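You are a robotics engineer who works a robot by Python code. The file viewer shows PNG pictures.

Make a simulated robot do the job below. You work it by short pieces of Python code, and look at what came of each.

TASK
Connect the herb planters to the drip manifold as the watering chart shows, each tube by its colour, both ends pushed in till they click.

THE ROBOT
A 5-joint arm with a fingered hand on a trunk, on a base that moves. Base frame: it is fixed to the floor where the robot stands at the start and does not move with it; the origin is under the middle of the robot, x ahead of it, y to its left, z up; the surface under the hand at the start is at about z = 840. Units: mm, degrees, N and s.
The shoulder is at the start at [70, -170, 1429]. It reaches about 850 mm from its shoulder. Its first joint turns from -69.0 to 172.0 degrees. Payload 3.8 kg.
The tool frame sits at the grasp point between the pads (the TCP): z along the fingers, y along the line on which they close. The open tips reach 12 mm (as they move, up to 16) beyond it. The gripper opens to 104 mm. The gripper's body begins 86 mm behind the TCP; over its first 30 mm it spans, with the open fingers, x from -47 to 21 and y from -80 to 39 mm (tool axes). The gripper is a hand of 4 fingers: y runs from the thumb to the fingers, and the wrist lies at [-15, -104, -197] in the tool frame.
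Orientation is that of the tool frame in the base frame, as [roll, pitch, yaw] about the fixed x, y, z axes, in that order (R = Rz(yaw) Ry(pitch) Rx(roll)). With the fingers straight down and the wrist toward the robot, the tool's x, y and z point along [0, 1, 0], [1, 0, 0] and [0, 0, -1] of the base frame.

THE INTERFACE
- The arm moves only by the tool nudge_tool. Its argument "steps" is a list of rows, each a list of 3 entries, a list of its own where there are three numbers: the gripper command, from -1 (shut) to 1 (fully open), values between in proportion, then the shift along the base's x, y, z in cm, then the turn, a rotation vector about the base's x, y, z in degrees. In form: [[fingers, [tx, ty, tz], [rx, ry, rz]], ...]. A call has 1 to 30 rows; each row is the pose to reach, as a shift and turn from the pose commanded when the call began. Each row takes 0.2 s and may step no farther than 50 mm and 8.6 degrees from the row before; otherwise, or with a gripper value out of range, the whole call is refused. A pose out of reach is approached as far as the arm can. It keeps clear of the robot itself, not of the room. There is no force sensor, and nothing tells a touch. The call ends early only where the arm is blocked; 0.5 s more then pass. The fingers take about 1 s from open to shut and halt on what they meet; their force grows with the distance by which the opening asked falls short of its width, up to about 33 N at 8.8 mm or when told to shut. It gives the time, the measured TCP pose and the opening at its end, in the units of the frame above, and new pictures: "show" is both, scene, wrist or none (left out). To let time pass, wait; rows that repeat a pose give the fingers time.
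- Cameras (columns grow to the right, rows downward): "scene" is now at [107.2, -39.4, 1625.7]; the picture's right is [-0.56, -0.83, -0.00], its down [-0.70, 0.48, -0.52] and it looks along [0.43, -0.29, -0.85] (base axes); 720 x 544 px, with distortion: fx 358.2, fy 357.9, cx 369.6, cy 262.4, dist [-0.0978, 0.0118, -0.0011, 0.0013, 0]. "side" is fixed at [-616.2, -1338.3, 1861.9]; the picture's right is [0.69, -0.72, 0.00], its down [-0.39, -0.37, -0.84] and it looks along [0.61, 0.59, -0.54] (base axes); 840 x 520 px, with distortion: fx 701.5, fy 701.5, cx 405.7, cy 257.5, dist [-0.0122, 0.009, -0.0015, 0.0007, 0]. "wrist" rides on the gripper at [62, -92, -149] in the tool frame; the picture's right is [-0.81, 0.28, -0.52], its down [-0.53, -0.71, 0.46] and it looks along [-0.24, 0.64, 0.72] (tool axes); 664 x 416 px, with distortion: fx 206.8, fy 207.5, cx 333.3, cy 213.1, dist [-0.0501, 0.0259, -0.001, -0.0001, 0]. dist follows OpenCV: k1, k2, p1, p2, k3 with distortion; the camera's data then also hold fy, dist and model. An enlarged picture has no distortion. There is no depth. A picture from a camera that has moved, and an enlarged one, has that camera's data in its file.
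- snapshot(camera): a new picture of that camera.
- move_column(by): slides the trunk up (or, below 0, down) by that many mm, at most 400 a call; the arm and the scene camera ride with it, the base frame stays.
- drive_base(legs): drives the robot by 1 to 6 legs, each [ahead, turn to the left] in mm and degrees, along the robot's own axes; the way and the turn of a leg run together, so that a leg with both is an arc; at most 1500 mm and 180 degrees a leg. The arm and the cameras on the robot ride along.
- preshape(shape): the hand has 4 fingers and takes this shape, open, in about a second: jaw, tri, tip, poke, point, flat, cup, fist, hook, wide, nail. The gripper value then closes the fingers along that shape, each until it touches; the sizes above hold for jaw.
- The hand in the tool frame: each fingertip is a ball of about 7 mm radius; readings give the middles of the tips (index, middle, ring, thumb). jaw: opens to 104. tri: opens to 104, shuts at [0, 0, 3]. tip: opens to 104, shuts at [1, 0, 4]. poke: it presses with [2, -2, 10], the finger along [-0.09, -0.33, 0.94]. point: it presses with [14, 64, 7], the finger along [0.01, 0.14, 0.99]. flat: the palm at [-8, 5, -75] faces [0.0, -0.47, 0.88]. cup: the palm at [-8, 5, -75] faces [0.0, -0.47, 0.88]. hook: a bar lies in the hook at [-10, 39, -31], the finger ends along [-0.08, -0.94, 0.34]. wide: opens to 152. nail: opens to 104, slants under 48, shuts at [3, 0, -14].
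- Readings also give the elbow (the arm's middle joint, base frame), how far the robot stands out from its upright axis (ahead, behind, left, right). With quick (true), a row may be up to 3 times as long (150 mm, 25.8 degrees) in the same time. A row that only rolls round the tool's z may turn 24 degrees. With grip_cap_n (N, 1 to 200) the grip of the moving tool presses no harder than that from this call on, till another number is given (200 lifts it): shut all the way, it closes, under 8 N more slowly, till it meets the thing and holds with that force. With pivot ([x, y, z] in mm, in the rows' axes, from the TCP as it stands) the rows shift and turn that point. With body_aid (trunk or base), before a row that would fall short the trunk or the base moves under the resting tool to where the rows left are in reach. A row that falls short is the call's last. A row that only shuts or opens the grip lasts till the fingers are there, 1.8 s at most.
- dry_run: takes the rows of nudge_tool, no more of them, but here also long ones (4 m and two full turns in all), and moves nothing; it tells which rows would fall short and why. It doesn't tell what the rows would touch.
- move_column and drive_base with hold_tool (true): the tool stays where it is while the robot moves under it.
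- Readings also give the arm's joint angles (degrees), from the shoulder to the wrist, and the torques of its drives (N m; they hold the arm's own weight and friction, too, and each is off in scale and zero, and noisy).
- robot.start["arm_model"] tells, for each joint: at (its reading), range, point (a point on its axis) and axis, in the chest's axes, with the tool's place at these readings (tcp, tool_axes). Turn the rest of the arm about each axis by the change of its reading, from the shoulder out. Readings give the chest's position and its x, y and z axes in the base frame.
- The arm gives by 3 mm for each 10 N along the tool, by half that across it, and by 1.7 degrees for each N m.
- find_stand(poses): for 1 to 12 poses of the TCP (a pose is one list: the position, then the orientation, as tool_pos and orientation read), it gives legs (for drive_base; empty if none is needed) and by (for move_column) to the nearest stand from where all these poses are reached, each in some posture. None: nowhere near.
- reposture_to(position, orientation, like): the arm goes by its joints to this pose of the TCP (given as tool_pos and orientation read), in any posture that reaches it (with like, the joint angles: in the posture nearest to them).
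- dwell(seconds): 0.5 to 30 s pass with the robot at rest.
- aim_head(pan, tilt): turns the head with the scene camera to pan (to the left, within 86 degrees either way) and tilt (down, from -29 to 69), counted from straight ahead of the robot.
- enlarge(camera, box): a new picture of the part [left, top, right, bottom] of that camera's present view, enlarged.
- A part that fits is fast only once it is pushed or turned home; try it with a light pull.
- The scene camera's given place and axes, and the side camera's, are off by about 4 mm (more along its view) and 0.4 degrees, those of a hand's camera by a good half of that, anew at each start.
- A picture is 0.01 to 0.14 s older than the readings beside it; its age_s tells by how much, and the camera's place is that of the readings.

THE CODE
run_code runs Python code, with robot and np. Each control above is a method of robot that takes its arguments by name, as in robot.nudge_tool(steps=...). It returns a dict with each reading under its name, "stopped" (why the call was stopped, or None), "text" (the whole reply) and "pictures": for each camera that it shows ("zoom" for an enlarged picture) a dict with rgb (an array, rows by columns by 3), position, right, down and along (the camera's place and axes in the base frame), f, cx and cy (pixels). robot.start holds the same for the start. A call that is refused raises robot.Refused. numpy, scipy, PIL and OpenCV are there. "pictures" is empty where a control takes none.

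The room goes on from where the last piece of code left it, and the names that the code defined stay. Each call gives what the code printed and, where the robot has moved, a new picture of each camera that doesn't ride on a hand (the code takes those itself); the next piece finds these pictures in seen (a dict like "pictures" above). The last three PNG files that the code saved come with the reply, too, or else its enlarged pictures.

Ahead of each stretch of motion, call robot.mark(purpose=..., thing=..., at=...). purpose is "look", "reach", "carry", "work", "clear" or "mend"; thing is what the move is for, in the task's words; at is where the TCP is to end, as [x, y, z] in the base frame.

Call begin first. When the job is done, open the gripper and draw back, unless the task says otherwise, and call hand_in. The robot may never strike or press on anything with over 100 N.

Request:
begin()

```text
The code runs in /workdir/runs/start0.
time_s: 0.0
tool_pos: [408.6, -642.7, 1072.6]
orientation: [180.0, -0.1, 90.0]
width: 103.6
shape: jaw
fingertips: [[5.6, 57.8, 3.5], [-11.4, 58.5, 4.3], [-27.5, 58.8, -0.2], [0.1, -59.1, 1.8]]
joint angles: [-53.0, 100.6, 0.0, 62.5, 0.0, 27.5, 100.6]
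joint torques: [6.14, 13.11, 0.04, -2.38, 0.08, -0.1, 0.06]
elbow: [136.5, -500.9, 1443.3]
trunk travel left (down, up): [-882.0, 58.0]
robot x, y, heading: [0.2, 1.9, -0.1]
stands out: [484.0, 272.0, 309.0, 707.0]
chest position: [0.2, 0.7, 1429.2]
chest axes: [[1.0, 0.0, 0.0], [0.0, 1.0, 0.0003], [0.0, -0.0003, 1.0]]
head pan, tilt: [-34.2, 58.4]
at 0 s; pictures: scene, side
```

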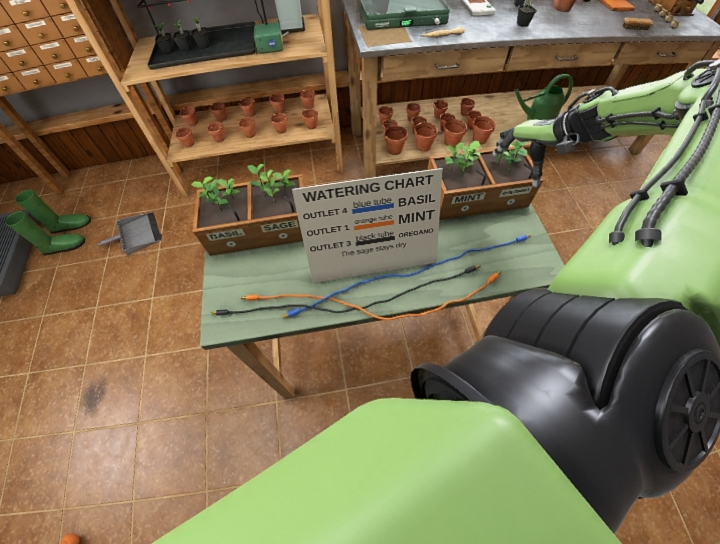

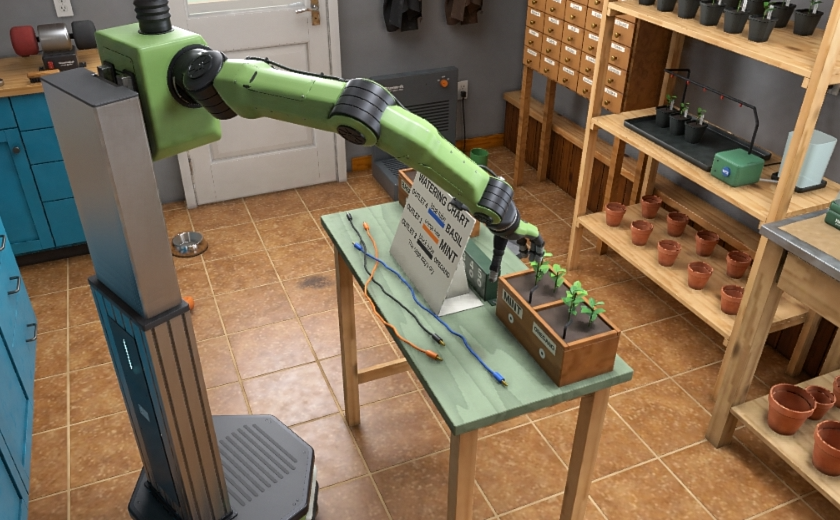

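```python
from PIL import Image
import json
print(robot.start.keys())
print(json.dumps(robot.start['arm_model'],default=str))
print(robot.start['text'])
def save(p,name):
    Image.fromarray(p['rgb']).save(name)
r=robot.enlarge(camera='scene',box=[180,130,580,360]); save(r['pictures']['zoom'],'a.png')
print({k:v for k,v in r['pictures']['zoom'].items() if k!='rgb'})
r=robot.enlarge(camera='side',box=[310,150,650,440]); save(r['pictures']['zoom'],'b.png')
r=robot.snapshot(camera='wrist'); save(r['pictures']['wrist'],'c.png')
print({k:v for k,v in r['pictures']['wrist'].items() if k!='rgb'})
```

```text
dict_keys(['stopped', 'text', 'time_s', 'tool_pos', 'orientation', 'width', 'shape', 'fingertips', 'joint angles', 'joint torques', 'elbow', 'trunk travel left (down, up)', 'robot x, y, heading', 'stands out', 'chest position', 'chest axes', 'head pan, tilt', 'pictures', 'arm_model'])
{"at": [-53.0, 100.59, 0.0, 62.53, 0.0, 27.47, 100.59], "range": [[-66.0, 170.0], [-23.0, 147.0], [0.0, 0.0], [2.0, 144.0], [0.0, 0.0], [-115.0, 115.0], [-172.0, 172.0]], "point": [[70.0, -99.9, 0.1], [70.0, -169.1, 0.1], [84.9, -269.2, 11.4], [137.6, -502.8, 14.1], [187.9, -569.8, -31.7], [303.9, -657.3, -158.4], [337.0, -657.3, -202.3]], "axis": [[0.0, -1.0, 0.0003], [-0.6019, 0.0003, 0.7986], [0.0, 0.0, 0.0], [0.785, 0.1841, 0.5916], [0.0, 0.0, 0.0], [0.785, 0.1841, 0.5916], [0.6019, -0.0002, -0.7986]], "slides": [false, false, false, false, false, false, false], "tcp": [408.3, -642.3, -355.6], "tool_axes": [[-0.0001, 1.0, -0.0004], [1.0, 0.0001, 0.0001], [0.0001, -0.0004, -1.0]]}
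time_s: 0.0
tool_pos: [408.6, -642.7, 1072.6]
orientation: [180.0, -0.1, 90.0]
width: 103.6
shape: jaw
fingertips: [[5.6, 57.8, 3.5], [-11.4, 58.5, 4.3], [-27.5, 58.8, -0.2], [0.1, -59.1, 1.8]]
joint angles: [-53.0, 100.6, 0.0, 62.5, 0.0, 27.5, 100.6]
joint torques: [6.14, 13.11, 0.04, -2.38, 0.08, -0.1, 0.06]
elbow: [136.5, -500.9, 1443.3]
trunk travel left (down, up): [-882.0, 58.0]
robot x, y, heading: [0.2, 1.9, -0.1]
stands out: [484.0, 272.0, 309.0, 707.0]
chest position: [0.2, 0.7, 1429.2]
chest axes: [[1.0, 0.0, 0.0], [0.0, 1.0, 0.0003], [0.0, -0.0003, 1.0]]
head pan, tilt: [-34.2, 58.4]
{'position': array([ 107.2,  -39.4, 1625.7]), 'right': array([-5.627e-01, -8.266e-01, -3.000e-04]), 'down': array([-0.704 ,  0.4794, -0.5239]), 'along': array([ 0.4332, -0.2946, -0.8518]), 'f': 616.3, 'cx': 340.9, 'cy': 304.5, 'age_s': 0.045}
{'position': array([ 317.1, -581.2, 1221.8]), 'right': array([ 0.276 , -0.81  ,  0.5173]), 'down': array([-0.7137, -0.5332, -0.4542]), 'along': array([ 0.6438, -0.2438, -0.7253]), 'f': 206.8, 'cx': 333.3, 'cy': 213.1, 'fy': 207.5, 'dist': array([-0.0501,  0.0259, -0.001 , -0.0001,  0.    ]), 'model': 'radial', 'age_s': 0.037}
at 0 s; pictures: a.png, b.png, c.png
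```

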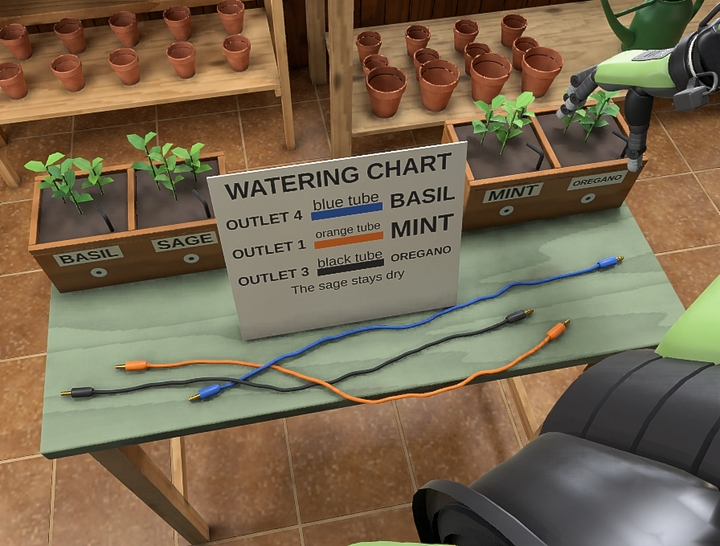

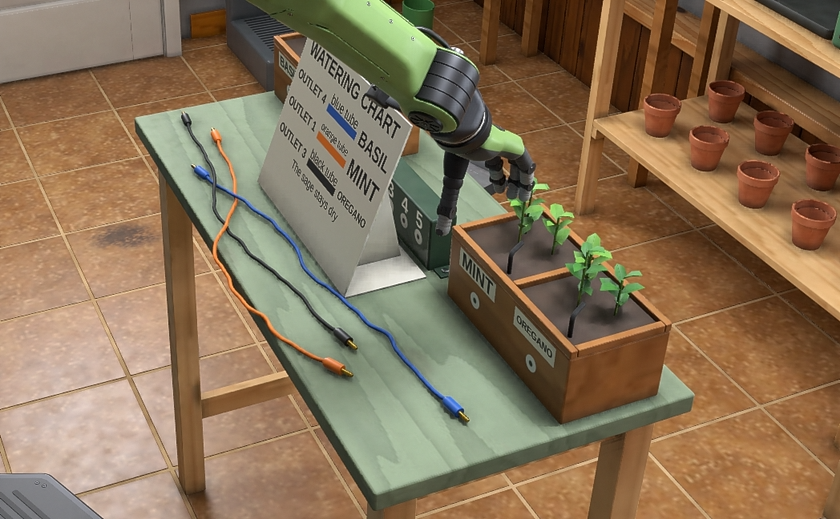

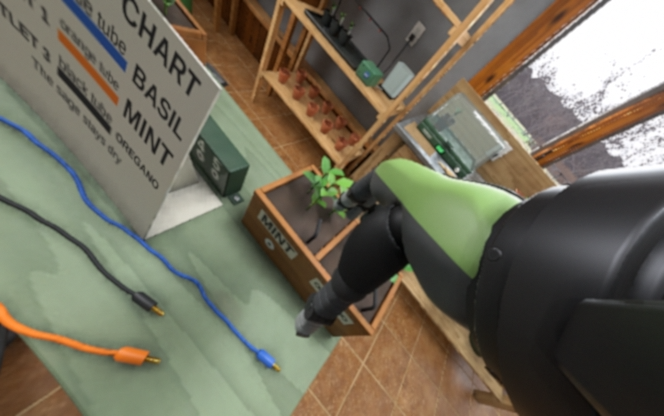

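```python
r=robot.enlarge(camera='side',box=[390,170,540,330]); save(r['pictures']['zoom'],'a.png'); zA=r['pictures']['zoom']
r=robot.enlarge(camera='side',box=[430,220,570,330]); save(r['pictures']['zoom'],'b.png'); zB=r['pictures']['zoom']
r=robot.enlarge(camera='wrist',box=[110,80,290,260]); save(r['pictures']['zoom'],'c.png'); zC=r['pictures']['zoom']
```

```text
at 0 s; pictures: a.png, b.png, c.png
```

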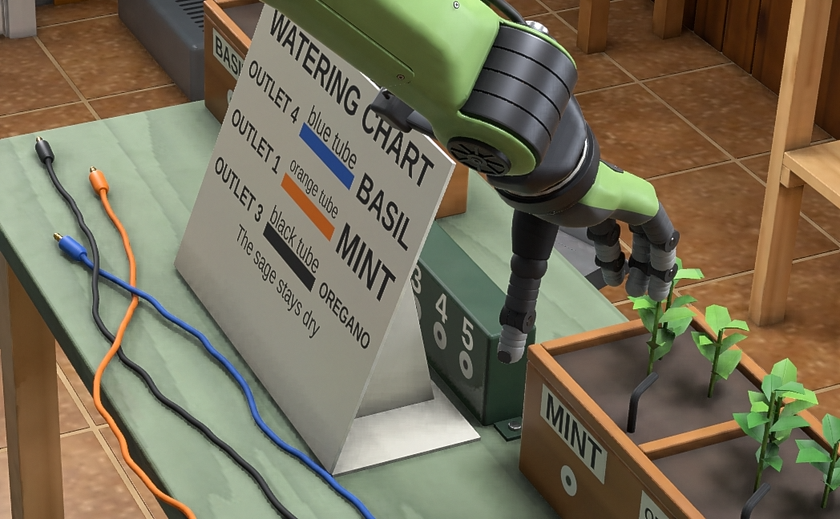

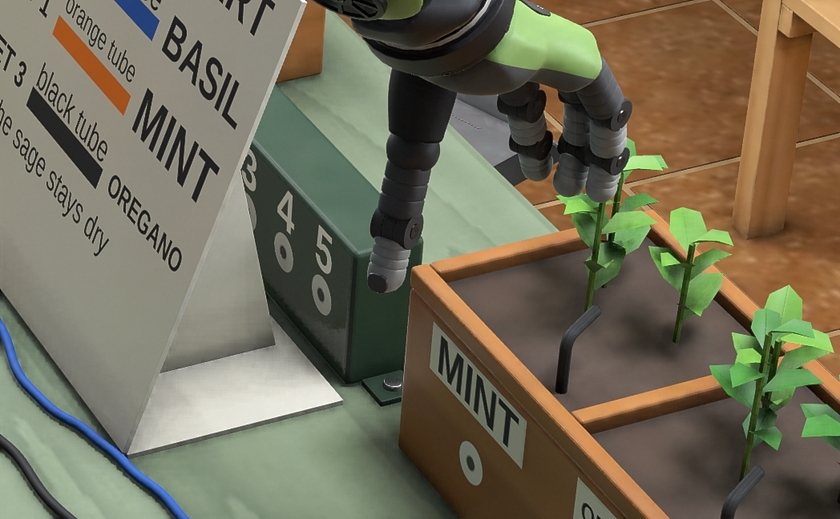

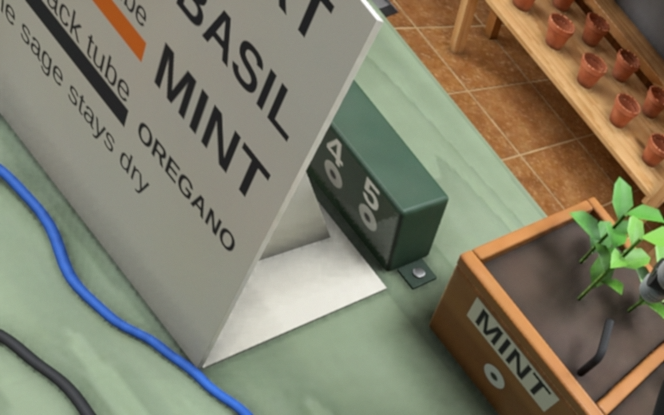

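```python
import cv2
from scipy.spatial.transform import Rotation as Rot
np.set_printoptions(precision=1,suppress=True,linewidth=150)
def Kd(p):
    K=np.array([[p['f'],0,p['cx']],[0,p.get('fy',p['f']),p['cy']],[0,0,1.]])
    d=np.array(p.get('dist',np.zeros(5)),float)
    return K,d
def Rc(p):
    M=np.array([p['right'],p['down'],p['along']],float)
    U,S,Vt=np.linalg.svd(M); return U@Vt
def ray(p,uv):
    K,d=Kd(p)
    n=cv2.undistortPointsIter(np.array([[uv]],float),K,d,None,None,(cv2.TERM_CRITERIA_COUNT|cv2.TERM_CRITERIA_EPS,100,1e-9))[0,0]
    v=Rc(p).T@np.array([n[0],n[1],1.]); return np.array(p['position'],float),v/np.linalg.norm(v)
def onz(p,uv,z):
    o,v=ray(p,uv); return o+v*(z-o[2])/v[2]
def onplane(p,uv,P0,n):
    o,v=ray(p,uv); return o+v*((np.array(P0)-o)@n)/(v@n)
def proj(p,X):
    K,d=Kd(p); X=np.atleast_2d(np.array(X,float))
    c=(X-np.array(p['position']))@Rc(p).T
    return cv2.projectPoints(c,np.zeros(3),np.zeros(3),K,d)[0][:,0,:].squeeze()
def tri(*obs):
    A=np.zeros((3,3));b=np.zeros(3);rs=[]
    for p,uv in obs:
        o,v=ray(p,uv);M=np.eye(3)-np.outer(v,v);A+=M;b+=M@o;rs.append((o,M))
    X=np.linalg.solve(A,b)
    return X,[round(float(np.linalg.norm(M@(X-o))),1) for o,M in rs]
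def zoom(cam,box,name=None):
    z=robot.enlarge(camera=cam,box=[int(round(b)) for b in box])['pictures']['zoom']
    if name: save(z,name)
    return z
S0=robot.start['pictures']['scene']; D0=robot.start['pictures']['side']
W0=robot.snapshot(camera='wrist')['pictures']['wrist']
z1=zoom('scene',[185,200,325,360],'a.png')
z2=zoom('scene',[420,150,570,300],'b.png')
z3=zoom('scene',[280,155,460,300],'c.png')
```

```text
at 0 s; pictures: a.png, b.png, c.png
```

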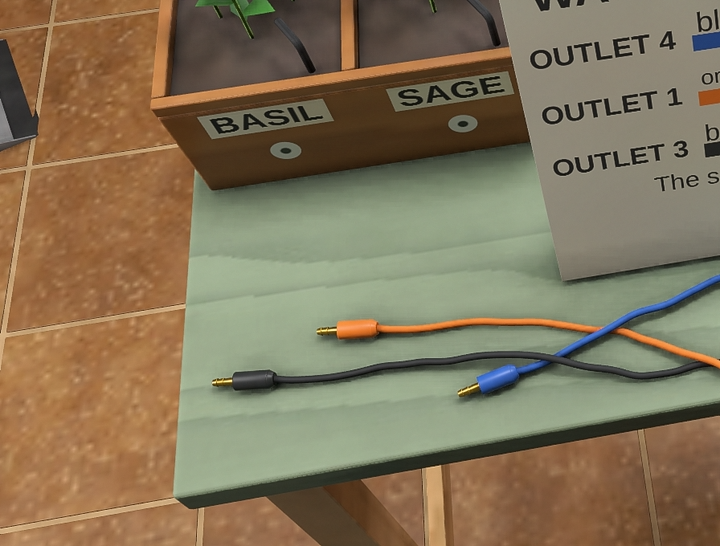

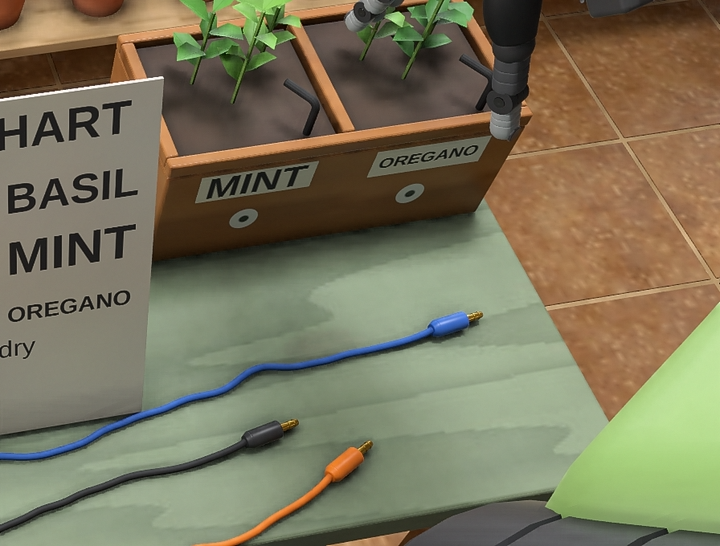

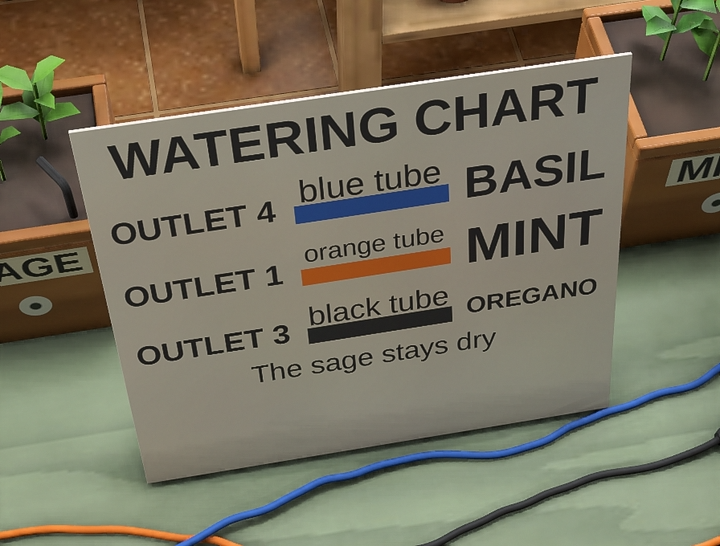

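```python
d1=zoom('side',[315,190,425,290],'a.png')
d2=zoom('side',[400,305,540,400],'b.png')
d3=zoom('side',[420,330,650,450],'c.png')
```

```text
at 0 s; pictures: a.png, b.png, c.png
```

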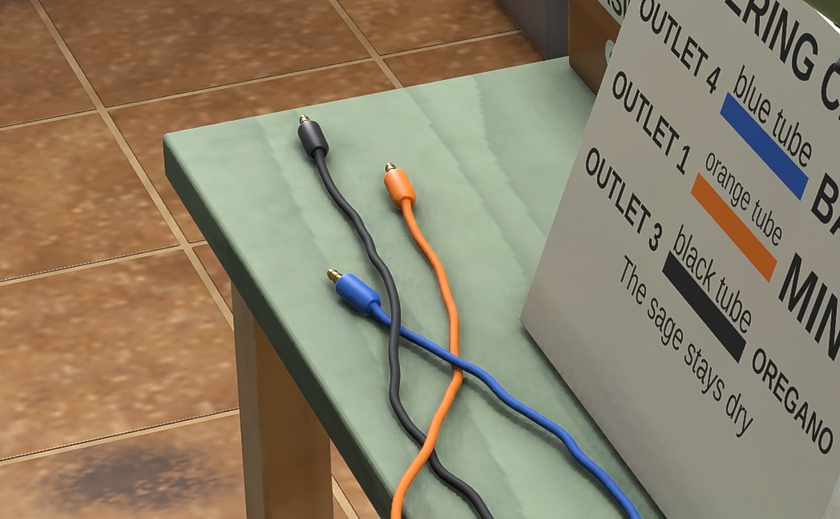

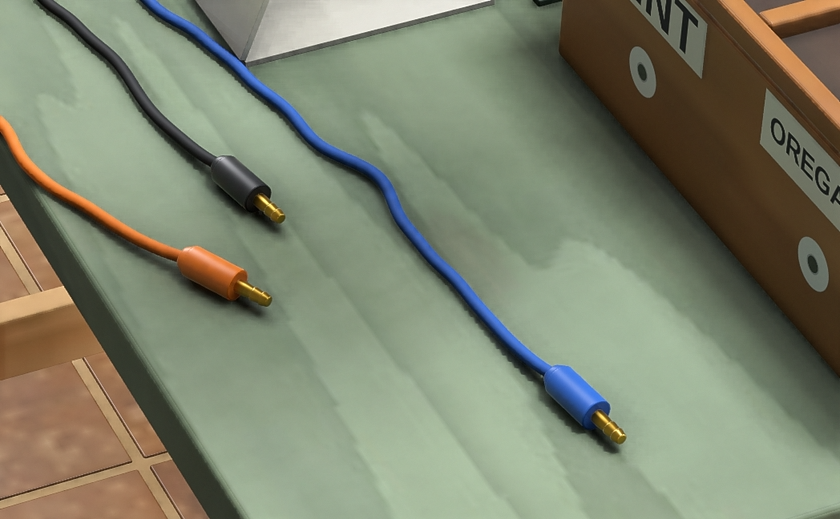

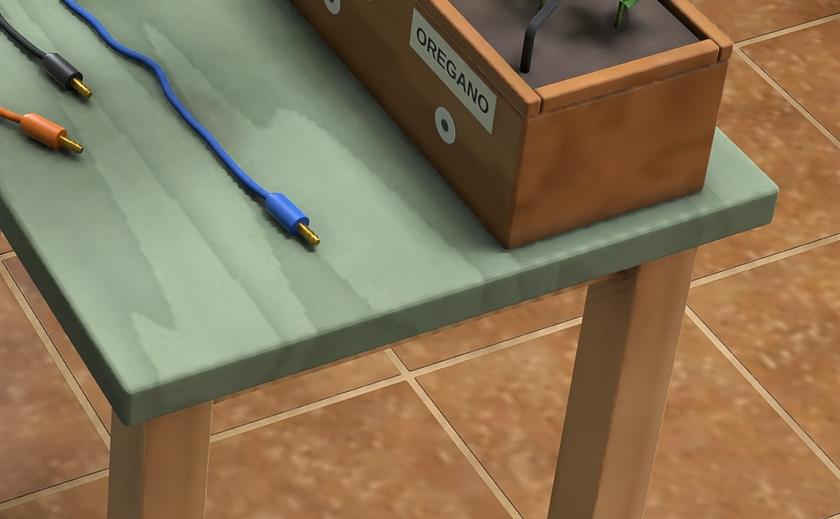

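```python
pts={
'blk L tip':((z1,(212,383)),(d1,(304,117))),
'blk L rear':((z1,(277,379)),(d1,(319,154))),
'org L tip':((z1,(317,331)),(d1,(389,165))),
'org L rear':((z1,(380,328)),(d1,(406,204))),
'blu L tip':((z1,(459,393)),(d1,(330,272))),
'blu L rear':((z1,(519,372)),(d1,(377,309))),
'blk R tip':((z2,(298,422)),(d2,(282,218))),
'blk R rear':((z2,(243,442)),(d2,(214,163))),
'org R tip':((z2,(371,442)),(d2,(269,301))),
'org R rear':((z2,(329,478)),(d2,(180,256))),
'blu R tip':((z2,(482,314)),(d2,(622,439))),
'blu R rear':((z2,(430,331)),(d2,(549,373))),
'mint':((z2,(243,218)),(d2,(642,72))),
'oregano':((z2,(409,193)),(d2,(813,264))),
'table NL':((z1,(174,497)),(d1,(164,135))),
'chart BL':((z3,(147,483)),(d1,(521,320))),
'chart BR':((z3,(609,407)),(d2,(246,63))),
'chart TR':((z3,(631,54)),(zA,(453,163))),
'planterR BR':((z2,(476,210)),(d3,(509,248))),
}
P={}
for k,o in pts.items():
    X,e=tri(*o);P[k]=X;print(k,X,e)
for k,(p,uv) in {'tab NR':(d3,(130,394)),'tab FR':(d3,(778,188)),'plR back':(d3,(703,188)),'chart base BR back':(zB,(343,402)),'chart BR':(zB,(128,455)),'rib back':(zB,(274,346)),'manifold FR':(zB,(347,384)),'plR FL':(zB,(400,447)),'plL FL':(z1,(212,190)),'plL back R':(zB,(322,73))}.items():
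    print(k,onz(p,uv,840))
for k,o in {'o5':((zB,(321,295)),(zC,(368,217))),'o4':((zB,(283,252)),(zC,(333,175))),'chart TRw':((zA,(453,163)),(zC,(380,18))),'chartBRw':((zB,(128,455)),(zC,(204,367))),'base back':((zB,(343,402)),(zC,(386,288))),'rib':((zB,(274,346)),(zC,(329,237))),'mint':((zB,(470,463)),(zC,(494,376))),'man top FR':((zB,(357,256)),(zC,(402,214)))}.items():
    print(k,*tri(*o))
```

```text
blk L tip [608.6  89.9 833.6] [0.1, 0.1]
blk L rear [584.4  49.8 834.3] [0.4, 0.4]
org L tip [603.   10.4 835.2] [0.7, 0.7]
org L rear [578.9 -29.2 835.5] [0.7, 0.7]
blu L tip [499.1 -53.9 836.1] [0.8, 0.8]
blu L rear [491.5 -97.9 834. ] [0.3, 0.3]
blk R tip [ 336.8 -541.8  839.5] [0.5, 0.5]
blk R rear [ 345.8 -496.6  839.1] [1.6, 1.6]
org R tip [ 294.  -573.   839.9] [1.0, 1.0]
org R rear [ 290.  -527.5  839.2] [0.8, 0.8]
blu R tip [ 327.5 -725.3  840.6] [1.0, 1.0]
blu R rear [ 338.9 -681.   839.7] [1.1, 1.1]
mint [ 485.9 -613.5  872.7] [1.4, 1.4]
oregano [ 431.3 -738.2  873.3] [1.3, 1.3]
table NL [546.9 144.1 825.2] [0.1, 0.1]
chart BL [ 539.2 -160.4  833.4] [0.6, 0.6]
chart BR [ 410.  -456.1  834.8] [0.2, 0.2]
chart TR [ 490.7 -488.8 1081.5] [0.8, 0.8]
planterR BR [ 404.4 -805.4  836. ] [0.5, 0.5]
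tab NR [ 161.1 -724.3  840. ]
tab FR [ 554.5 -893.6  840. ]
plR back [ 523.5 -861.6  840. ]
chart base BR back [ 516.6 -510.5  840. ]
chart BR [ 405.1 -460.3  840. ]
rib back [ 530.5 -452.5  840. ]
manifold FR [ 530.5 -502.   840. ]
plR FL [ 506.5 -555.7  840. ]
plL FL [762.6  28.7 840. ]
plL back R [ 771.1 -290.8  840. ]
o5 [ 558.2 -456.9  860.7] [3.0, 3.0]
o4 [ 575.5 -415.5  861. ] [3.7, 3.7]
chart TRw [ 529.5 -458.9 1054. ] [0.7, 0.7]
chartBRw [ 409.7 -450.1  833.5] [4.7, 4.7]
base back [ 529.5 -496.9  825.5] [3.5, 3.5]
rib [ 544.8 -436.3  824.4] [4.1, 4.1]
mint [ 486.7 -609.3  868. ] [2.3, 2.3]
man top FR [ 548.  -486.3  903.9] [2.9, 2.9]
at 0 s; pictures: none, as the robot has not moved
```

```python
AM=robot.start['arm_model']
Q0=np.array(AM['at']);AP=np.array(AM['point']);AX=np.array(AM['axis']);RNG=np.array(AM['range'])
T0=np.eye(4);T0[:3,:3]=Rot.from_matrix(np.array(AM['tool_axes']).T).as_matrix();T0[:3,3]=AM['tcp']
ACT=[0,1,3,5,6]
def rotm(a,th):
    a=a/np.linalg.norm(a);K=np.array([[0,-a[2],a[1]],[a[2],0,-a[0]],[-a[1],a[0],0]])
    return np.eye(3)+np.sin(th)*K+(1-np.cos(th))*K@K
def fk(q5,base=(0,0,0),h=1429.2,full=False):
    T=np.eye(4);T[:3,:3]=rotm(np.array([0,0,1.]),np.radians(base[2]));T[:3,3]=[base[0],base[1],h]
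    js=[]
    for q,i in zip(q5,ACT):
        js.append(T[:3,:3]@AP[i]+T[:3,3])
        R=rotm(AX[i],np.radians(q-Q0[i]));M=np.eye(4);M[:3,:3]=R;M[:3,3]=AP[i]-R@AP[i];T=T@M
    T=T@T0
    return (T,np.array(js)) if full else T
print(fk(Q0[ACT],full=True))
for st in ([[1,[0,0,-3],[0,0,0]]],[[1,[0,0,-10],[0,0,0]]],[[1,[0,0,10],[0,0,0]]],[[1,[5,0,0],[0,0,0]]],[[1,[-10,0,0],[0,0,0]]],[[1,[0,20,0],[0,0,0]]],[[1,[0,0,0],[0,0,-23]]],[[1,[0,0,0],[0,0,60]]],[[1,[0,0,0],[0,0,-90]]]):
    r=robot.dry_run(steps=st);print(st,r['text'])
print(r.keys())
```

```text
(array([[  -0. ,    1. ,    0. ,  408.3],
       [   1. ,    0. ,   -0. , -642.3],
       [  -0. ,    0. ,   -1. , 1073.6],
       [   0. ,    0. ,    0. ,    1. ]]), array([[  70. ,  -99.9, 1429.3],
       [  70. , -169.1, 1429.3],
       [ 137.6, -502.8, 1443.3],
       [ 303.9, -657.3, 1270.8],
       [ 337. , -657.3, 1226.9]]))
[[1, [0, 0, -3], [0, 0, 0]]] would fall short: row 1 (row 1: the arm can't take that pose from this posture; short by 28.0 mm and 0.0 degrees; the last pose is in reach with the trunk moved by -500.0 mm; with body_aid the robot looks for a place from which the rows are in reach)
fingertips at the last pose, as now bent (base frame): [[466.0, -637.0, 1040.0], [467.0, -654.0, 1039.0], [467.0, -671.0, 1043.0], [349.0, -643.0, 1041.0]]
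[[1, [0, 0, -10], [0, 0, 0]]] would fall short: row 1 (row 1: the arm can't take that pose from this posture; short by 98.0 mm and 0.0 degrees; the last pose is in reach with the trunk moved by -100.0 mm; with body_aid the robot looks for a place from which the rows are in reach)
fingertips at the last pose, as now bent (base frame): [[466.0, -637.0, 970.0], [467.0, -654.0, 969.0], [467.0, -671.0, 973.0], [349.0, -643.0, 971.0]]
[[1, [0, 0, 10], [0, 0, 0]]] would fall short: row 1 (row 1: the arm can't take that pose from this posture; short by 99.0 mm and 0.0 degrees; no clear posture reaches the last pose from here; with body_aid the robot looks for a place from which the rows are in reach)
fingertips at the last pose, as now bent (base frame): [[466.0, -637.0, 1170.0], [467.0, -654.0, 1169.0], [467.0, -671.0, 1173.0], [349.0, -643.0, 1171.0]]
[[1, [5, 0, 0], [0, 0, 0]]] would fall short: row 1 (row 1: the arm can't take that pose from this posture; short by 49.0 mm and 0.0 degrees; no clear posture reaches the last pose from here; with body_aid the robot looks for a place from which the rows are in reach)
fingertips at the last pose, as now bent (base frame): [[516.0, -637.0, 1070.0], [517.0, -654.0, 1069.0], [517.0, -671.0, 1073.0], [399.0, -643.0, 1071.0]]
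[[1, [-10, 0, 0], [0, 0, 0]]] would fall short: row 1 (row 1: the arm can't take that pose from this posture; short by 99.0 mm and 0.0 degrees; no clear posture reaches the last pose from here; it does with the base -100.0 mm ahead and 0.0 to the left; with body_aid the robot looks for a place from which the rows are in reach)
fingertips at the last pose, as now bent (base frame): [[366.0, -637.0, 1070.0], [367.0, -654.0, 1069.0], [367.0, -671.0, 1073.0], [249.0, -643.0, 1071.0]]
[[1, [0, 20, 0], [0, 0, 0]]] would fall short: row 1 (row 1: the arm can't take that pose from this posture; short by 198.0 mm and 0.0 degrees; no clear posture reaches the last pose from here; with body_aid the robot looks for a place from which the rows are in reach)
fingertips at the last pose, as now bent (base frame): [[466.0, -437.0, 1070.0], [467.0, -454.0, 1069.0], [467.0, -471.0, 1073.0], [349.0, -443.0, 1071.0]]
[[1, [0, 0, 0], [0, 0, -23]]] would fall short: row 1 (row 1: the arm can't take that pose from this posture; short by 2.0 mm and 21.0 degrees; no clear posture reaches the last pose from here; it does with the tool turned by [14.0, 6.0, 0.0] degrees about the base axes; with body_aid the robot looks for a place from which the rows are in reach)
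fingertips at the last pose, as now bent (base frame): [[464.0, -660.0, 1070.0], [458.0, -676.0, 1069.0], [452.0, -692.0, 1073.0], [354.0, -620.0, 1071.0]]
[[1, [0, 0, 0], [0, 0, 60]]] would fall short: row 1 (row 1: the arm can't take that pose from this posture; short by 1.0 mm and 58.0 degrees; no clear posture reaches the last pose from here; with body_aid the robot looks for a place from which the rows are in reach)
fingertips at the last pose, as now bent (base frame): [[432.0, -589.0, 1070.0], [447.0, -597.0, 1069.0], [462.0, -606.0, 1073.0], [379.0, -694.0, 1071.0]]
[[1, [0, 0, 0], [0, 0, -90]]] would fall short: row 1 (row 1: the arm can't take that pose from this posture; short by 1.0 mm and 89.0 degrees; no clear posture reaches the last pose from here; it does with the base -100.0 mm ahead and 0.0 to the left and the trunk moved by -150.0; it does with the tool turned by [-11.0, 11.0, 0.0] degrees about the base axes; with body_aid the robot looks for a place from which the rows are in reach)
fingertips at the last pose, as now bent (base frame): [[414.0, -701.0, 1070.0], [397.0, -702.0, 1069.0], [380.0, -702.0, 1073.0], [408.0, -584.0, 1071.0]]
dict_keys(['stopped', 'text', 'would fall short', 'fingertips at the last pose, as now bent (base frame)', 'pictures'])
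at 0 s; pictures: scene, side
```

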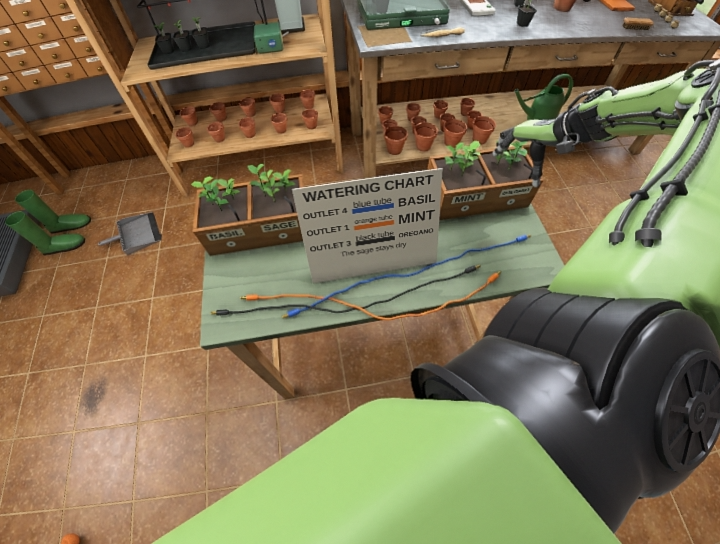

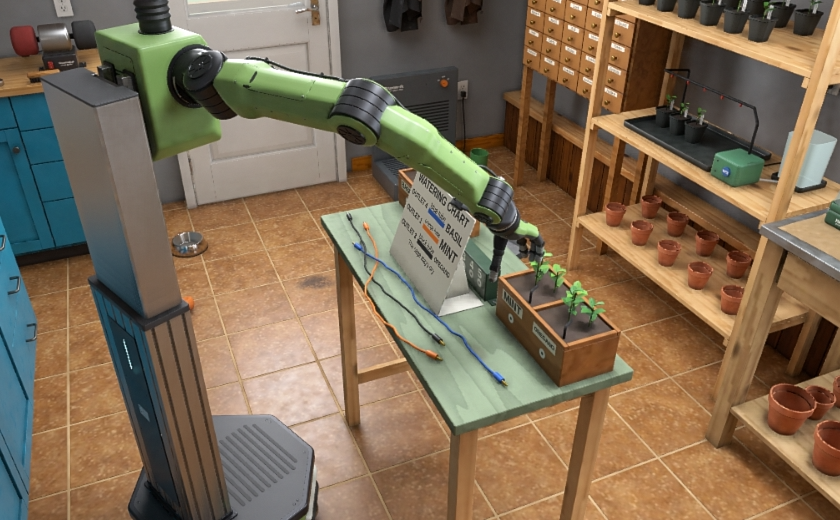

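```python
from PIL import ImageDraw
def pose(r):
    T=np.eye(4);T[:3,:3]=Rot.from_euler('xyz',r['orientation'],degrees=True).as_matrix();T[:3,3]=r['tool_pos'];return T
def tipsW(r):
    T=pose(r);return np.array(r['fingertips'])@T[:3,:3].T+T[:3,3]
def overlay(p,X,name,rad=None,col='red'):
    im=Image.fromarray(p['rgb']);d=ImageDraw.Draw(im)
    for x in np.atleast_2d(X):
        u,v=proj(p,x)
        if rad:
            rr=rad*p['f']/((x-p['position'])@p['along']);d.ellipse([u-rr,v-rr,u+rr,v+rr],outline=col)
        d.line([u-3,v,u+3,v],fill=col);d.line([u,v-3,u,v+3],fill=col)
    im.save(name)
R0=robot.start
tw=tipsW(R0);print(tw)
h1=zoom('scene',[480,110,570,200]);overlay(h1,tw,'a.png',7)
h2=zoom('side',[470,215,570,295]);overlay(h2,tw,'b.png',7)
h3=zoom('wrist',[270,170,400,350]);overlay(h3,tw,'c.png',7)
print(proj(h1,tw),proj(h2,tw),proj(h3,tw))
```

```text
[[ 466.4 -637.1 1069.1]
 [ 467.1 -654.1 1068.3]
 [ 467.4 -670.2 1072.8]
 [ 349.5 -642.6 1070.8]]
[[184.9 280.7]
 [213.5 264.8]
 [245.2 240.1]
 [422.3 450.1]] [[432.8 245.8]
 [476.3 266.3]
 [519.1 272.8]
 [225.  390.8]] [[344.   82.1]
 [371.8 101.1]
 [403.6 114.3]
 [265.2 350.7]]
at 0 s; pictures: a.png, b.png, c.png
```

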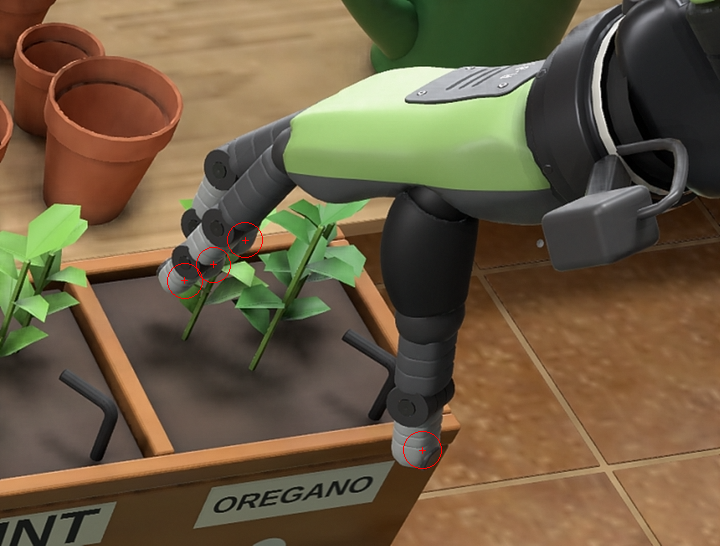

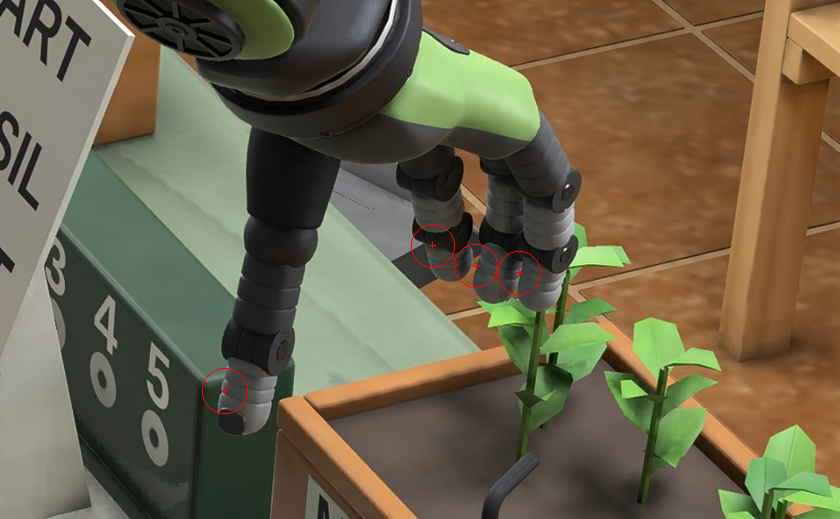

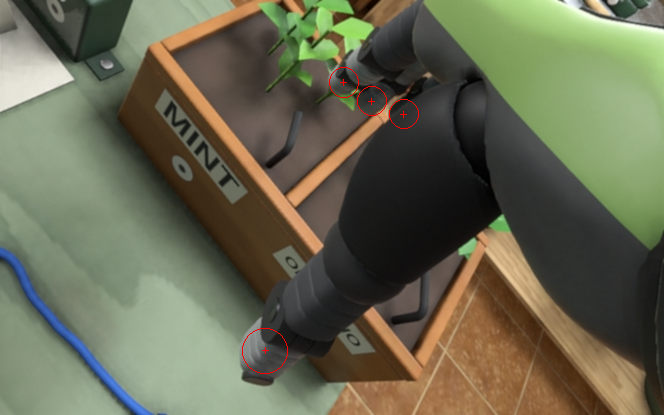

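```python
from scipy.optimize import least_squares
CAL={'scene':np.zeros(6),'side':np.zeros(6),'wrist':np.zeros(6)}
def tag(p,cam,parent=None):
    p['cam']=cam;p['Rp']=Rc(parent if parent is not None else p);p['R0']=Rc(p);p['p0']=np.array(p['position'],float);return p
def cpose(p,cal=None):
    c=(cal or CAL)[p['cam']];Rp=p['Rp']
    dR=Rot.from_rotvec(Rp.T@np.radians(c[3:])).as_matrix()
    return p['p0']+Rp.T@c[:3], p['R0']@dR.T
def ray(p,uv,cal=None):
    K,d=Kd(p);o,R=cpose(p,cal)
    n=cv2.undistortPointsIter(np.array([[uv]],float),K,d,None,None,(cv2.TERM_CRITERIA_COUNT|cv2.TERM_CRITERIA_EPS,100,1e-9))[0,0]
    v=R.T@np.array([n[0],n[1],1.]); return o,v/np.linalg.norm(v)
def proj(p,X,cal=None):
    K,d=Kd(p);o,R=cpose(p,cal); X=np.atleast_2d(np.array(X,float))
    return cv2.projectPoints((X-o)@R.T,np.zeros(3),np.zeros(3),K,d)[0][:,0,:].squeeze()
def snap(cam,name=None):
    p=tag(robot.snapshot(camera=cam)['pictures'][cam],cam)
    if name: save(p,name)
    return p
def zoom(cam,box,name=None):
    par=robot.snapshot(camera=cam)['pictures'][cam]
    z=tag(robot.enlarge(camera=cam,box=[int(round(b)) for b in box])['pictures']['zoom'],cam,par)
    if name: save(z,name)
    return z
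tag(S0,'scene');tag(D0,'side');tag(W0,'wrist')
for p in (z1,z2,z3,h1):tag(p,'scene',S0)
for p in (d1,d2,d3,zA,zB,h2):tag(p,'side',D0)
for p in (zC,h3):tag(p,'wrist',W0)
w1=zoom('wrist',[100,270,310,400],'a.png')
w2=zoom('wrist',[170,110,330,270],'b.png')
d4=zoom('side',[470,270,600,380],'c.png')
```

```text
at 0 s; pictures: a.png, b.png, c.png
```

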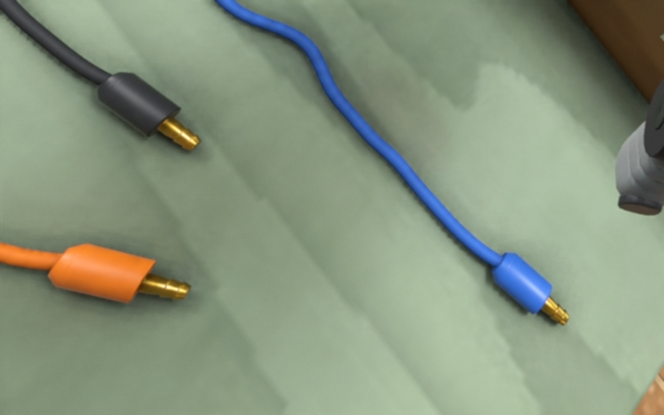

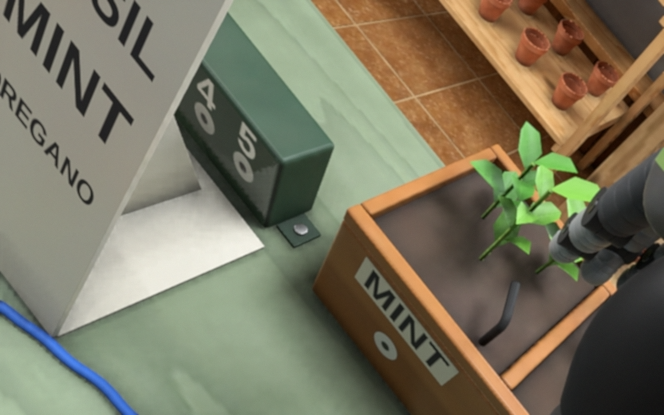

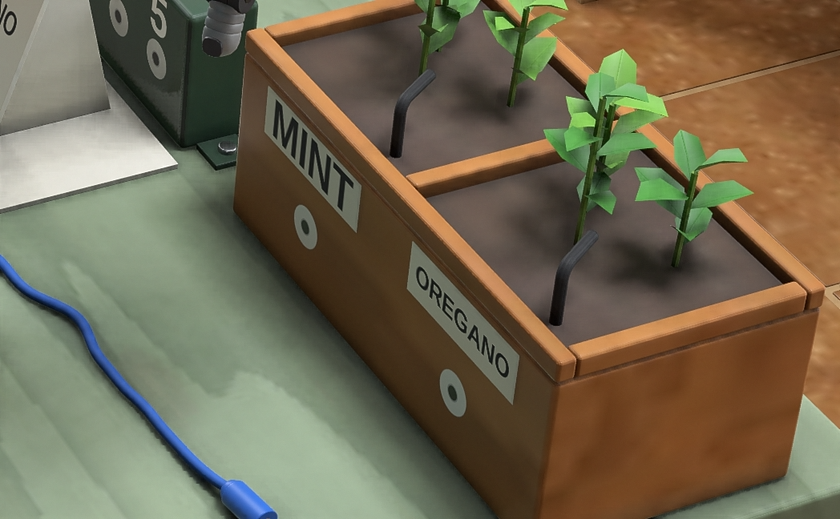

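```python
OBS={k:list(v) for k,v in pts.items()}
OBS['blk R tip'].append((w1,(196,144)));OBS['org R tip'].append((w1,(188,291)));OBS['blu R tip'].append((w1,(566,320)))
OBS['blk R rear'].append((w1,(103,83)));OBS['org R rear'].append((w1,(55,262)));OBS['blu R rear'].append((w1,(498,261)))
OBS['mint'].append((w2,(386,345)));OBS['chart BR'].append((w2,(58,336)));OBS['chart TR'].append((zC,(380,18)))
OBS['o5']=[(zB,(321,295)),(zC,(368,217))];OBS['o4']=[(zB,(283,252)),(zC,(333,175))]
OBS['base back']=[(zB,(343,402)),(zC,(386,288))]
KNOWN=[(h1,(416,443),tw[3]),(h1,(176,274),tw[0]),(h2,(245,405),tw[3]),(h2,(450,260),tw[0]),(h2,(495,280),tw[1]),(h2,(538,288),tw[2]),(h3,(265,353),tw[3]),(h3,(345,80),tw[0])]
LEV={k:7.5 for k in OBS if 'tip' in k or 'rear' in k};LEV.update({'table NL':-1,'chart BL':1,'chart BR':1,'planterR BR':0,'base back':2})
def miss(p,uv,X,cal):
    o,v=ray(p,uv,cal);d=X-o;return d-v*(d@v)
def BA():
    keys=list(OBS)
    def unp(x): return {'scene':x[0:6],'side':x[6:12],'wrist':x[12:18]},x[18],x[19:].reshape(-1,3)
    def f(x):
        cal,zt,X=unp(x);r=[]
        for c,s in (('scene',1),('side',1),('wrist',.55)):
            r+=list(cal[c]/(s*np.array([2.5,2.5,4,.25,.25,.25])))
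        for k,Xi in zip(keys,X):
            for p,uv in OBS[k]: r+=list(miss(p,uv,Xi,cal)/0.7)
            if k in LEV: r.append((Xi[2]-zt-LEV[k])/1.0)
        for p,uv,Xk in KNOWN: r+=list(miss(p,uv,Xk,cal)/1.5)
        return np.array(r)
    x0=np.r_[CAL['scene'],CAL['side'],CAL['wrist'],831,np.array([tri(*OBS[k])[0] for k in keys]).ravel()]
    s=least_squares(f,x0);cal,zt,X=unp(s.x)
    cov=np.linalg.inv(s.jac.T@s.jac)
    print('cost',s.cost,'zt',zt,'+-',cov[18,18]**.5)
    return cal,zt,dict(zip(keys,X))
cal,ZT,P=BA();CAL.update(cal)
np.set_printoptions(precision=2);print(CAL);np.set_printoptions(precision=1)
for k in P:print(k,P[k],tri(*OBS[k])[1])
```

```text
cost 20.61485323748523 zt 839.8111813038653 +- 1.171158781259843
{'scene': array([ 0.88, -0.15, -3.68, -0.2 ,  0.  ,  0.11]), 'side': array([-0.14, -0.82,  1.26,  0.18, -0.21,  0.2 ]), 'wrist': array([-0.56,  0.69,  1.44, -0.05,  0.09, -0.06])}
blk L tip [598.4  89.5 847.1] [0.2, 0.2]
blk L rear [574.8  50.1 847.2] [0.0, 0.0]
org L tip [593.6  11.3 847.4] [0.2, 0.2]
org L rear [570.  -27.8 847.3] [0.2, 0.2]
blu L tip [491.2 -52.  847.4] [0.5, 0.5]
blu L rear [483.2 -95.9 846.2] [0.7, 0.7]
blk R tip [ 331.3 -536.2  847. ] [0.5, 0.4, 0.5]
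blk R rear [ 339.4 -491.9  847. ] [1.3, 0.6, 1.0]
org R tip [ 288.7 -567.4  847.1] [0.3, 0.2, 0.2]
org R rear [ 284.5 -522.4  846.8] [0.2, 0.1, 0.3]
blu R tip [ 322.  -718.9  846.9] [0.4, 0.2, 0.5]
blu R rear [ 333.2 -675.4  846.6] [0.3, 0.4, 0.4]
mint [ 479.3 -608.2  879.3] [0.4, 0.4, 0.1]
oregano [ 425.2 -732.4  879.2] [0.2, 0.2]
table NL [537.5 143.4 838.9] [0.0, 0.0]
chart BL [ 532.  -157.3  842.3] [0.0, 0.0]
chart BR [ 404.3 -451.   842. ] [0.8, 0.4, 0.5]
chart TR [ 485.  -485.  1087.4] [0.7, 0.3, 0.7]
planterR BR [ 398.6 -799.3  841.1] [0.5, 0.5]
o5 [ 542.2 -463.4  879.5] [0.1, 0.1]
o4 [ 556.8 -425.   882. ] [0.2, 0.2]
base back [ 517.5 -500.   841.6] [0.3, 0.3]
at 0 s; pictures: none, as the robot has not moved
```

```python
ZT=840.
YAW=-23.5
RT=rotm(np.array([0,0,1.]),np.radians(YAW));Vv=RT[:,0];Uu=RT[:,1];Zz=np.array([0,0,1.])
def tb(X): return np.array(X)@RT
def wb(x): return np.array(x,float)@RT.T
for k in P:print(k,tb(P[k]))
for k,(p,uv,z) in {'tab NR':(d3,(130,394),839),'tab FR':(d3,(778,188),839),'plR back':(d3,(703,188),840),'chart base BR back':(zB,(343,402),842),'rib back':(zB,(274,346),843),'manifold FR':(zB,(347,384),841),'manifold BR':(w2,(314,209),841),'plR FL':(zB,(400,447),840),'plL FL':(z1,(212,190),840),'plL back R':(zB,(322,73),840),'table far edge':(zB,(556,228),840),'table far edge2':(zB,(340,22),840),'table far w':(w2,(440,165),840),'table far w2':(w2,(320,10),840)}.items():
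    print(k,tb(onz(p,uv,z)))
VF=tb(P['mint'])[0]
def onface(p,uv,v=None): return tb(onplane(p,uv,Vv*(v or VF),Vv))
for k,(p,uv) in {'basil':(z1,(286,150)),'sage':(z1,(462,124)),'plL top L':(z1,(152,104)),'plR top L':(z2,(166,163)),'plR top R':(d4,(560,372)),'o5':(zB,(321,295)),'o4':(zB,(283,252)),'o5w':(zC,(368,217)),'o4w':(zC,(333,175)),'man top':(zB,(357,256)),'plL top R':(z3,(120,218))}.items():
    print(k,onface(p,uv))
print('chart TL',tb(onz(z3,(69,130),1087.4)))
print('plL back top R',tb(onz(z3,(106,77),955)), tb(onz(z3,(587,9),955)))
for k,o in {'mint plant top':((zA,(690,263)),(w2,(530,125))),}.items(): print(k,tb(tri(*o)[0]),tri(*o)[1])
# room
for k,uv in {'cab1':(36,520),'cab foot':(30,500),'back cab':(60,250),'leg NL':(352,427),'leg NR':(460,520),'base corner':(316,488),'base c2':(275,418),'base c3':(205,416)}.items(): print(k,onz(D0,uv,0),tb(onz(D0,uv,0)))
d5=zoom('side',[0,230,420,520],'a.png')
```

```text
blk L tip [513.1 320.7 847.1]
blk L rear [507.2 275.2 847.2]
org L tip [539.9 247.  847.4]
org L rear [533.8 201.7 847.3]
blu L tip [471.2 148.1 847.4]
blu L rear [481.4 104.7 846.2]
blk R tip [ 517.6 -359.6  847. ]
blk R rear [ 507.4 -315.8  847. ]
org R tip [ 491.  -405.2  847.1]
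org R rear [ 469.2 -365.6  846.8]
blu R tip [ 582.  -530.9  846.9]
blu R rear [ 574.8 -486.5  846.6]
mint [ 682.1 -366.6  879.3]
oregano [ 681.9 -502.1  879.2]
table NL [435.7 345.8 838.9]
chart BL [550.6  67.8 842.3]
chart BR [ 550.6 -252.4  842. ]
chart TR [ 638.2 -251.4 1087.4]
planterR BR [ 684.3 -574.   841.1]
o5 [ 682.  -208.8  879.5]
o4 [ 680.1 -167.7  882. ]
base back [ 674.  -252.2  841.6]
tab NR [ 434.2 -589.8  839. ]
tab FR [ 862.7 -588.9  839. ]
plR back [ 820.8 -572.6  840. ]
chart base BR back [ 673.9 -253.   842. ]
rib back [ 663.  -195.1  843. ]
manifold FR [ 684.  -238.4  841. ]
manifold BR [ 723.8 -240.   841. ]
plR FL [ 683.9 -296.5  840. ]
plL FL [685.4 331.  840. ]
plL back R [822.  55. 840.]
table far edge [ 863.6 -149.7  840. ]
table far edge2 [861.5 106.5 840. ]
table far w [ 857.5 -247.4  840. ]
table far w2 [863.9 -49.9 840. ]
basil [682.1 259.9 881.2]
sage [682.1 126.  880. ]
plL top L [682.1 327.6 957.3]
plR top L [ 682.1 -290.6  957.1]
plR top R [ 682.1 -575.3  947.2]
o5 [ 682.1 -208.5  879.3]
o4 [ 682.1 -164.4  879.5]
o5w [ 682.1 -208.7  879.4]
o4w [ 682.1 -164.4  877.4]
man top [ 682.1 -243.1  925.1]
plL top R [682.1  54.7 958.9]
chart TL [ 639.5   66.8 1087.4]
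plL back top R [813.4  52.5 955. ] [ 815.4 -296.   955. ]
mint plant top [ 800.2 -314.2 1002.2] [0.6, 0.6]
cab1 [-414.9  486.7    0. ] [-574.6  280.9    0. ]
cab foot [-397.4  578.2    0. ] [-594.9  371.8    0. ]
back cab [ 332.2 2046.3    0. ] [-511.4 2009.     0. ]
leg NL [542.6  66.1   0. ] [471.2 277.    0. ]
leg NR [ 510.2 -470.6    0. ] [ 655.5 -228.1    0. ]
base corner [277.6 -50.3   0. ] [274.6  64.5   0. ]
base c2 [377.1 302.5   0. ] [225.2 427.8   0. ]
base c3 [204.3 496.3   0. ] [-10.6 536.6   0. ]
at 0 s; pictures: a.png
```

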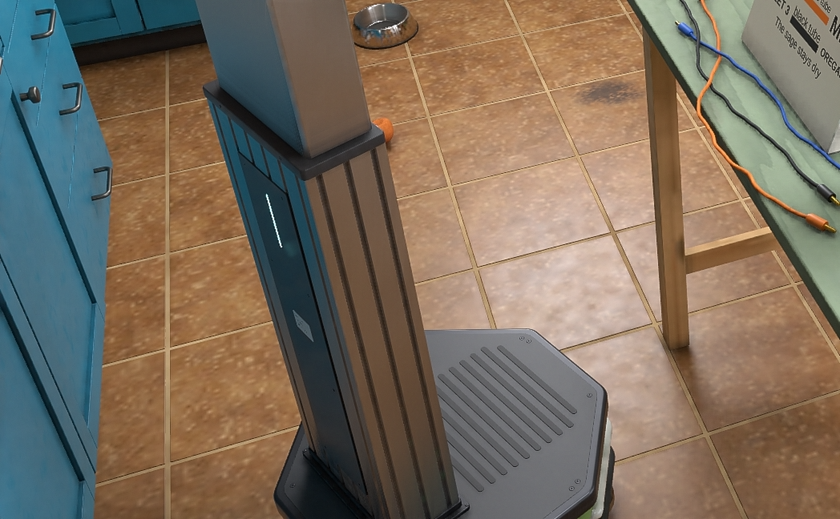

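```python
print('ball',onz(S0,(70,540),25),tb(onz(S0,(70,540),25)))
SH=np.array([70,-170,0.]);L1=340.;L2=285.
WT=np.array([-15,-104.4,-197.2]);A7=np.array([0,0.6019,0.7986])
def ikh(p,R,base,hs=np.arange(950,1490,4.)):
    """all (h,q5) reaching world pose p,R from base (x,y,heading)"""
    Rb=rotm(Zz,np.radians(base[2]));Rl=Rb.T@R;W=Rb.T@(p+R@WT-np.array([base[0],base[1],0]))-SH
    a7=Rl@A7;out=[]
    def geo(hv,se,sa):
        Wv=np.stack([np.full_like(hv,W[0]),np.full_like(hv,W[1]),W[2]-hv],1)
        e=np.cross(Wv,a7);e=se*e/np.linalg.norm(e,axis=1,keepdims=True)
        a2=np.stack([-e[:,2],0*hv,e[:,0]],1);a2=sa*a2/np.linalg.norm(a2,axis=1,keepdims=True)
        d1=np.cross(e,a2)
        f=Wv-L1*d1
        return np.linalg.norm(f,axis=1)-L2,e,a2,d1,f
    for se in (1,-1):
      for sa in (1,-1):
        g=geo(hs,se,sa)[0]
        for i in np.where((g[:-1]*g[1:]<0)&(abs(g[:-1]-g[1:])<60))[0]:
            h=hs[i]+(hs[i+1]-hs[i])*g[i]/(g[i]-g[i+1])
            gg,e,a2,d1,f=[x[0] for x in geo(np.array([h]),se,sa)]
            if abs(gg)>3: continue
            q1=np.degrees(np.arctan2(-a2[2],-a2[0]))
            dn=np.array([np.sin(np.radians(q1)),0,-np.cos(np.radians(q1))])
            q2=np.degrees(np.arctan2(-d1[1],d1@dn));f=f/np.linalg.norm(f)
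            q4=np.degrees(np.arctan2(np.cross(d1,f)@e,d1@f));q6=np.degrees(np.arctan2(np.cross(f,a7)@e,f@a7))
            ex=-Rl[:,0];q7=np.degrees(np.arctan2(np.cross(e,ex)@a7,e@ex))
            q=np.array([q1,q2,q4,q6,q7])
            if np.all(q>RNG[ACT,0]+2) and np.all(q<RNG[ACT,1]-2): out.append((h,q))
    return out
T=fk(np.array([10,30,60,-20,40.]),(10,20,5),1300)
print(ikh(T[:3,3],T[:3,:3],(10,20,5)))
T=fk(np.array([50,-10,40,-70,-100.]),(10,20,5),1300)
print(ikh(T[:3,3],T[:3,:3],(10,20,5)))
```

```text
ball [ 521.9 1110.9   25. ] [  35.7 1226.9   25. ]
[(np.float64(1032.0503718411996), array([-56. , 129.6,  92.4, -32.3, 153.3])), (np.float64(1322.552882652052), array([18.2, 27.1, 41.4, -8.6, 35.2]))]
[]
at 0 s; pictures: none, as the robot has not moved
```

```python
np.set_printoptions(precision=3)
def fkax(q5):
    T=np.eye(4);o=[]
    for q,i in zip(q5,ACT):
        o.append((T[:3,:3]@AP[i]+T[:3,3],T[:3,:3]@AX[i]))
        R=rotm(AX[i],np.radians(q-Q0[i]));M=np.eye(4);M[:3,:3]=R;M[:3,3]=AP[i]-R@AP[i];T=T@M
    return o,T@T0
o,T=fkax(np.zeros(5))
for a in o:print(a)
print(T)
np.set_printoptions(precision=1)
```

```text
(array([ 70. , -99.9,   0.1]), array([ 0., -1.,  0.]))
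(array([  70.017, -169.1  ,    0.108]), array([-1.,  0., -0.]))
(array([  99.654, -169.164, -339.366]), array([-0., -1.,  0.]))
(array([  70.008, -169.336, -622.921]), array([-0., -1.,  0.]))
(array([  70.028, -169.373, -677.901]), array([ 0., -0., -1.]))
[[   0.       0.799   -0.602   34.734]
 [   1.      -0.      -0.    -154.398]
 [  -0.      -0.602   -0.799 -843.249]
 [   0.       0.       0.       1.   ]]
at 0 s; pictures: none, as the robot has not moved
```

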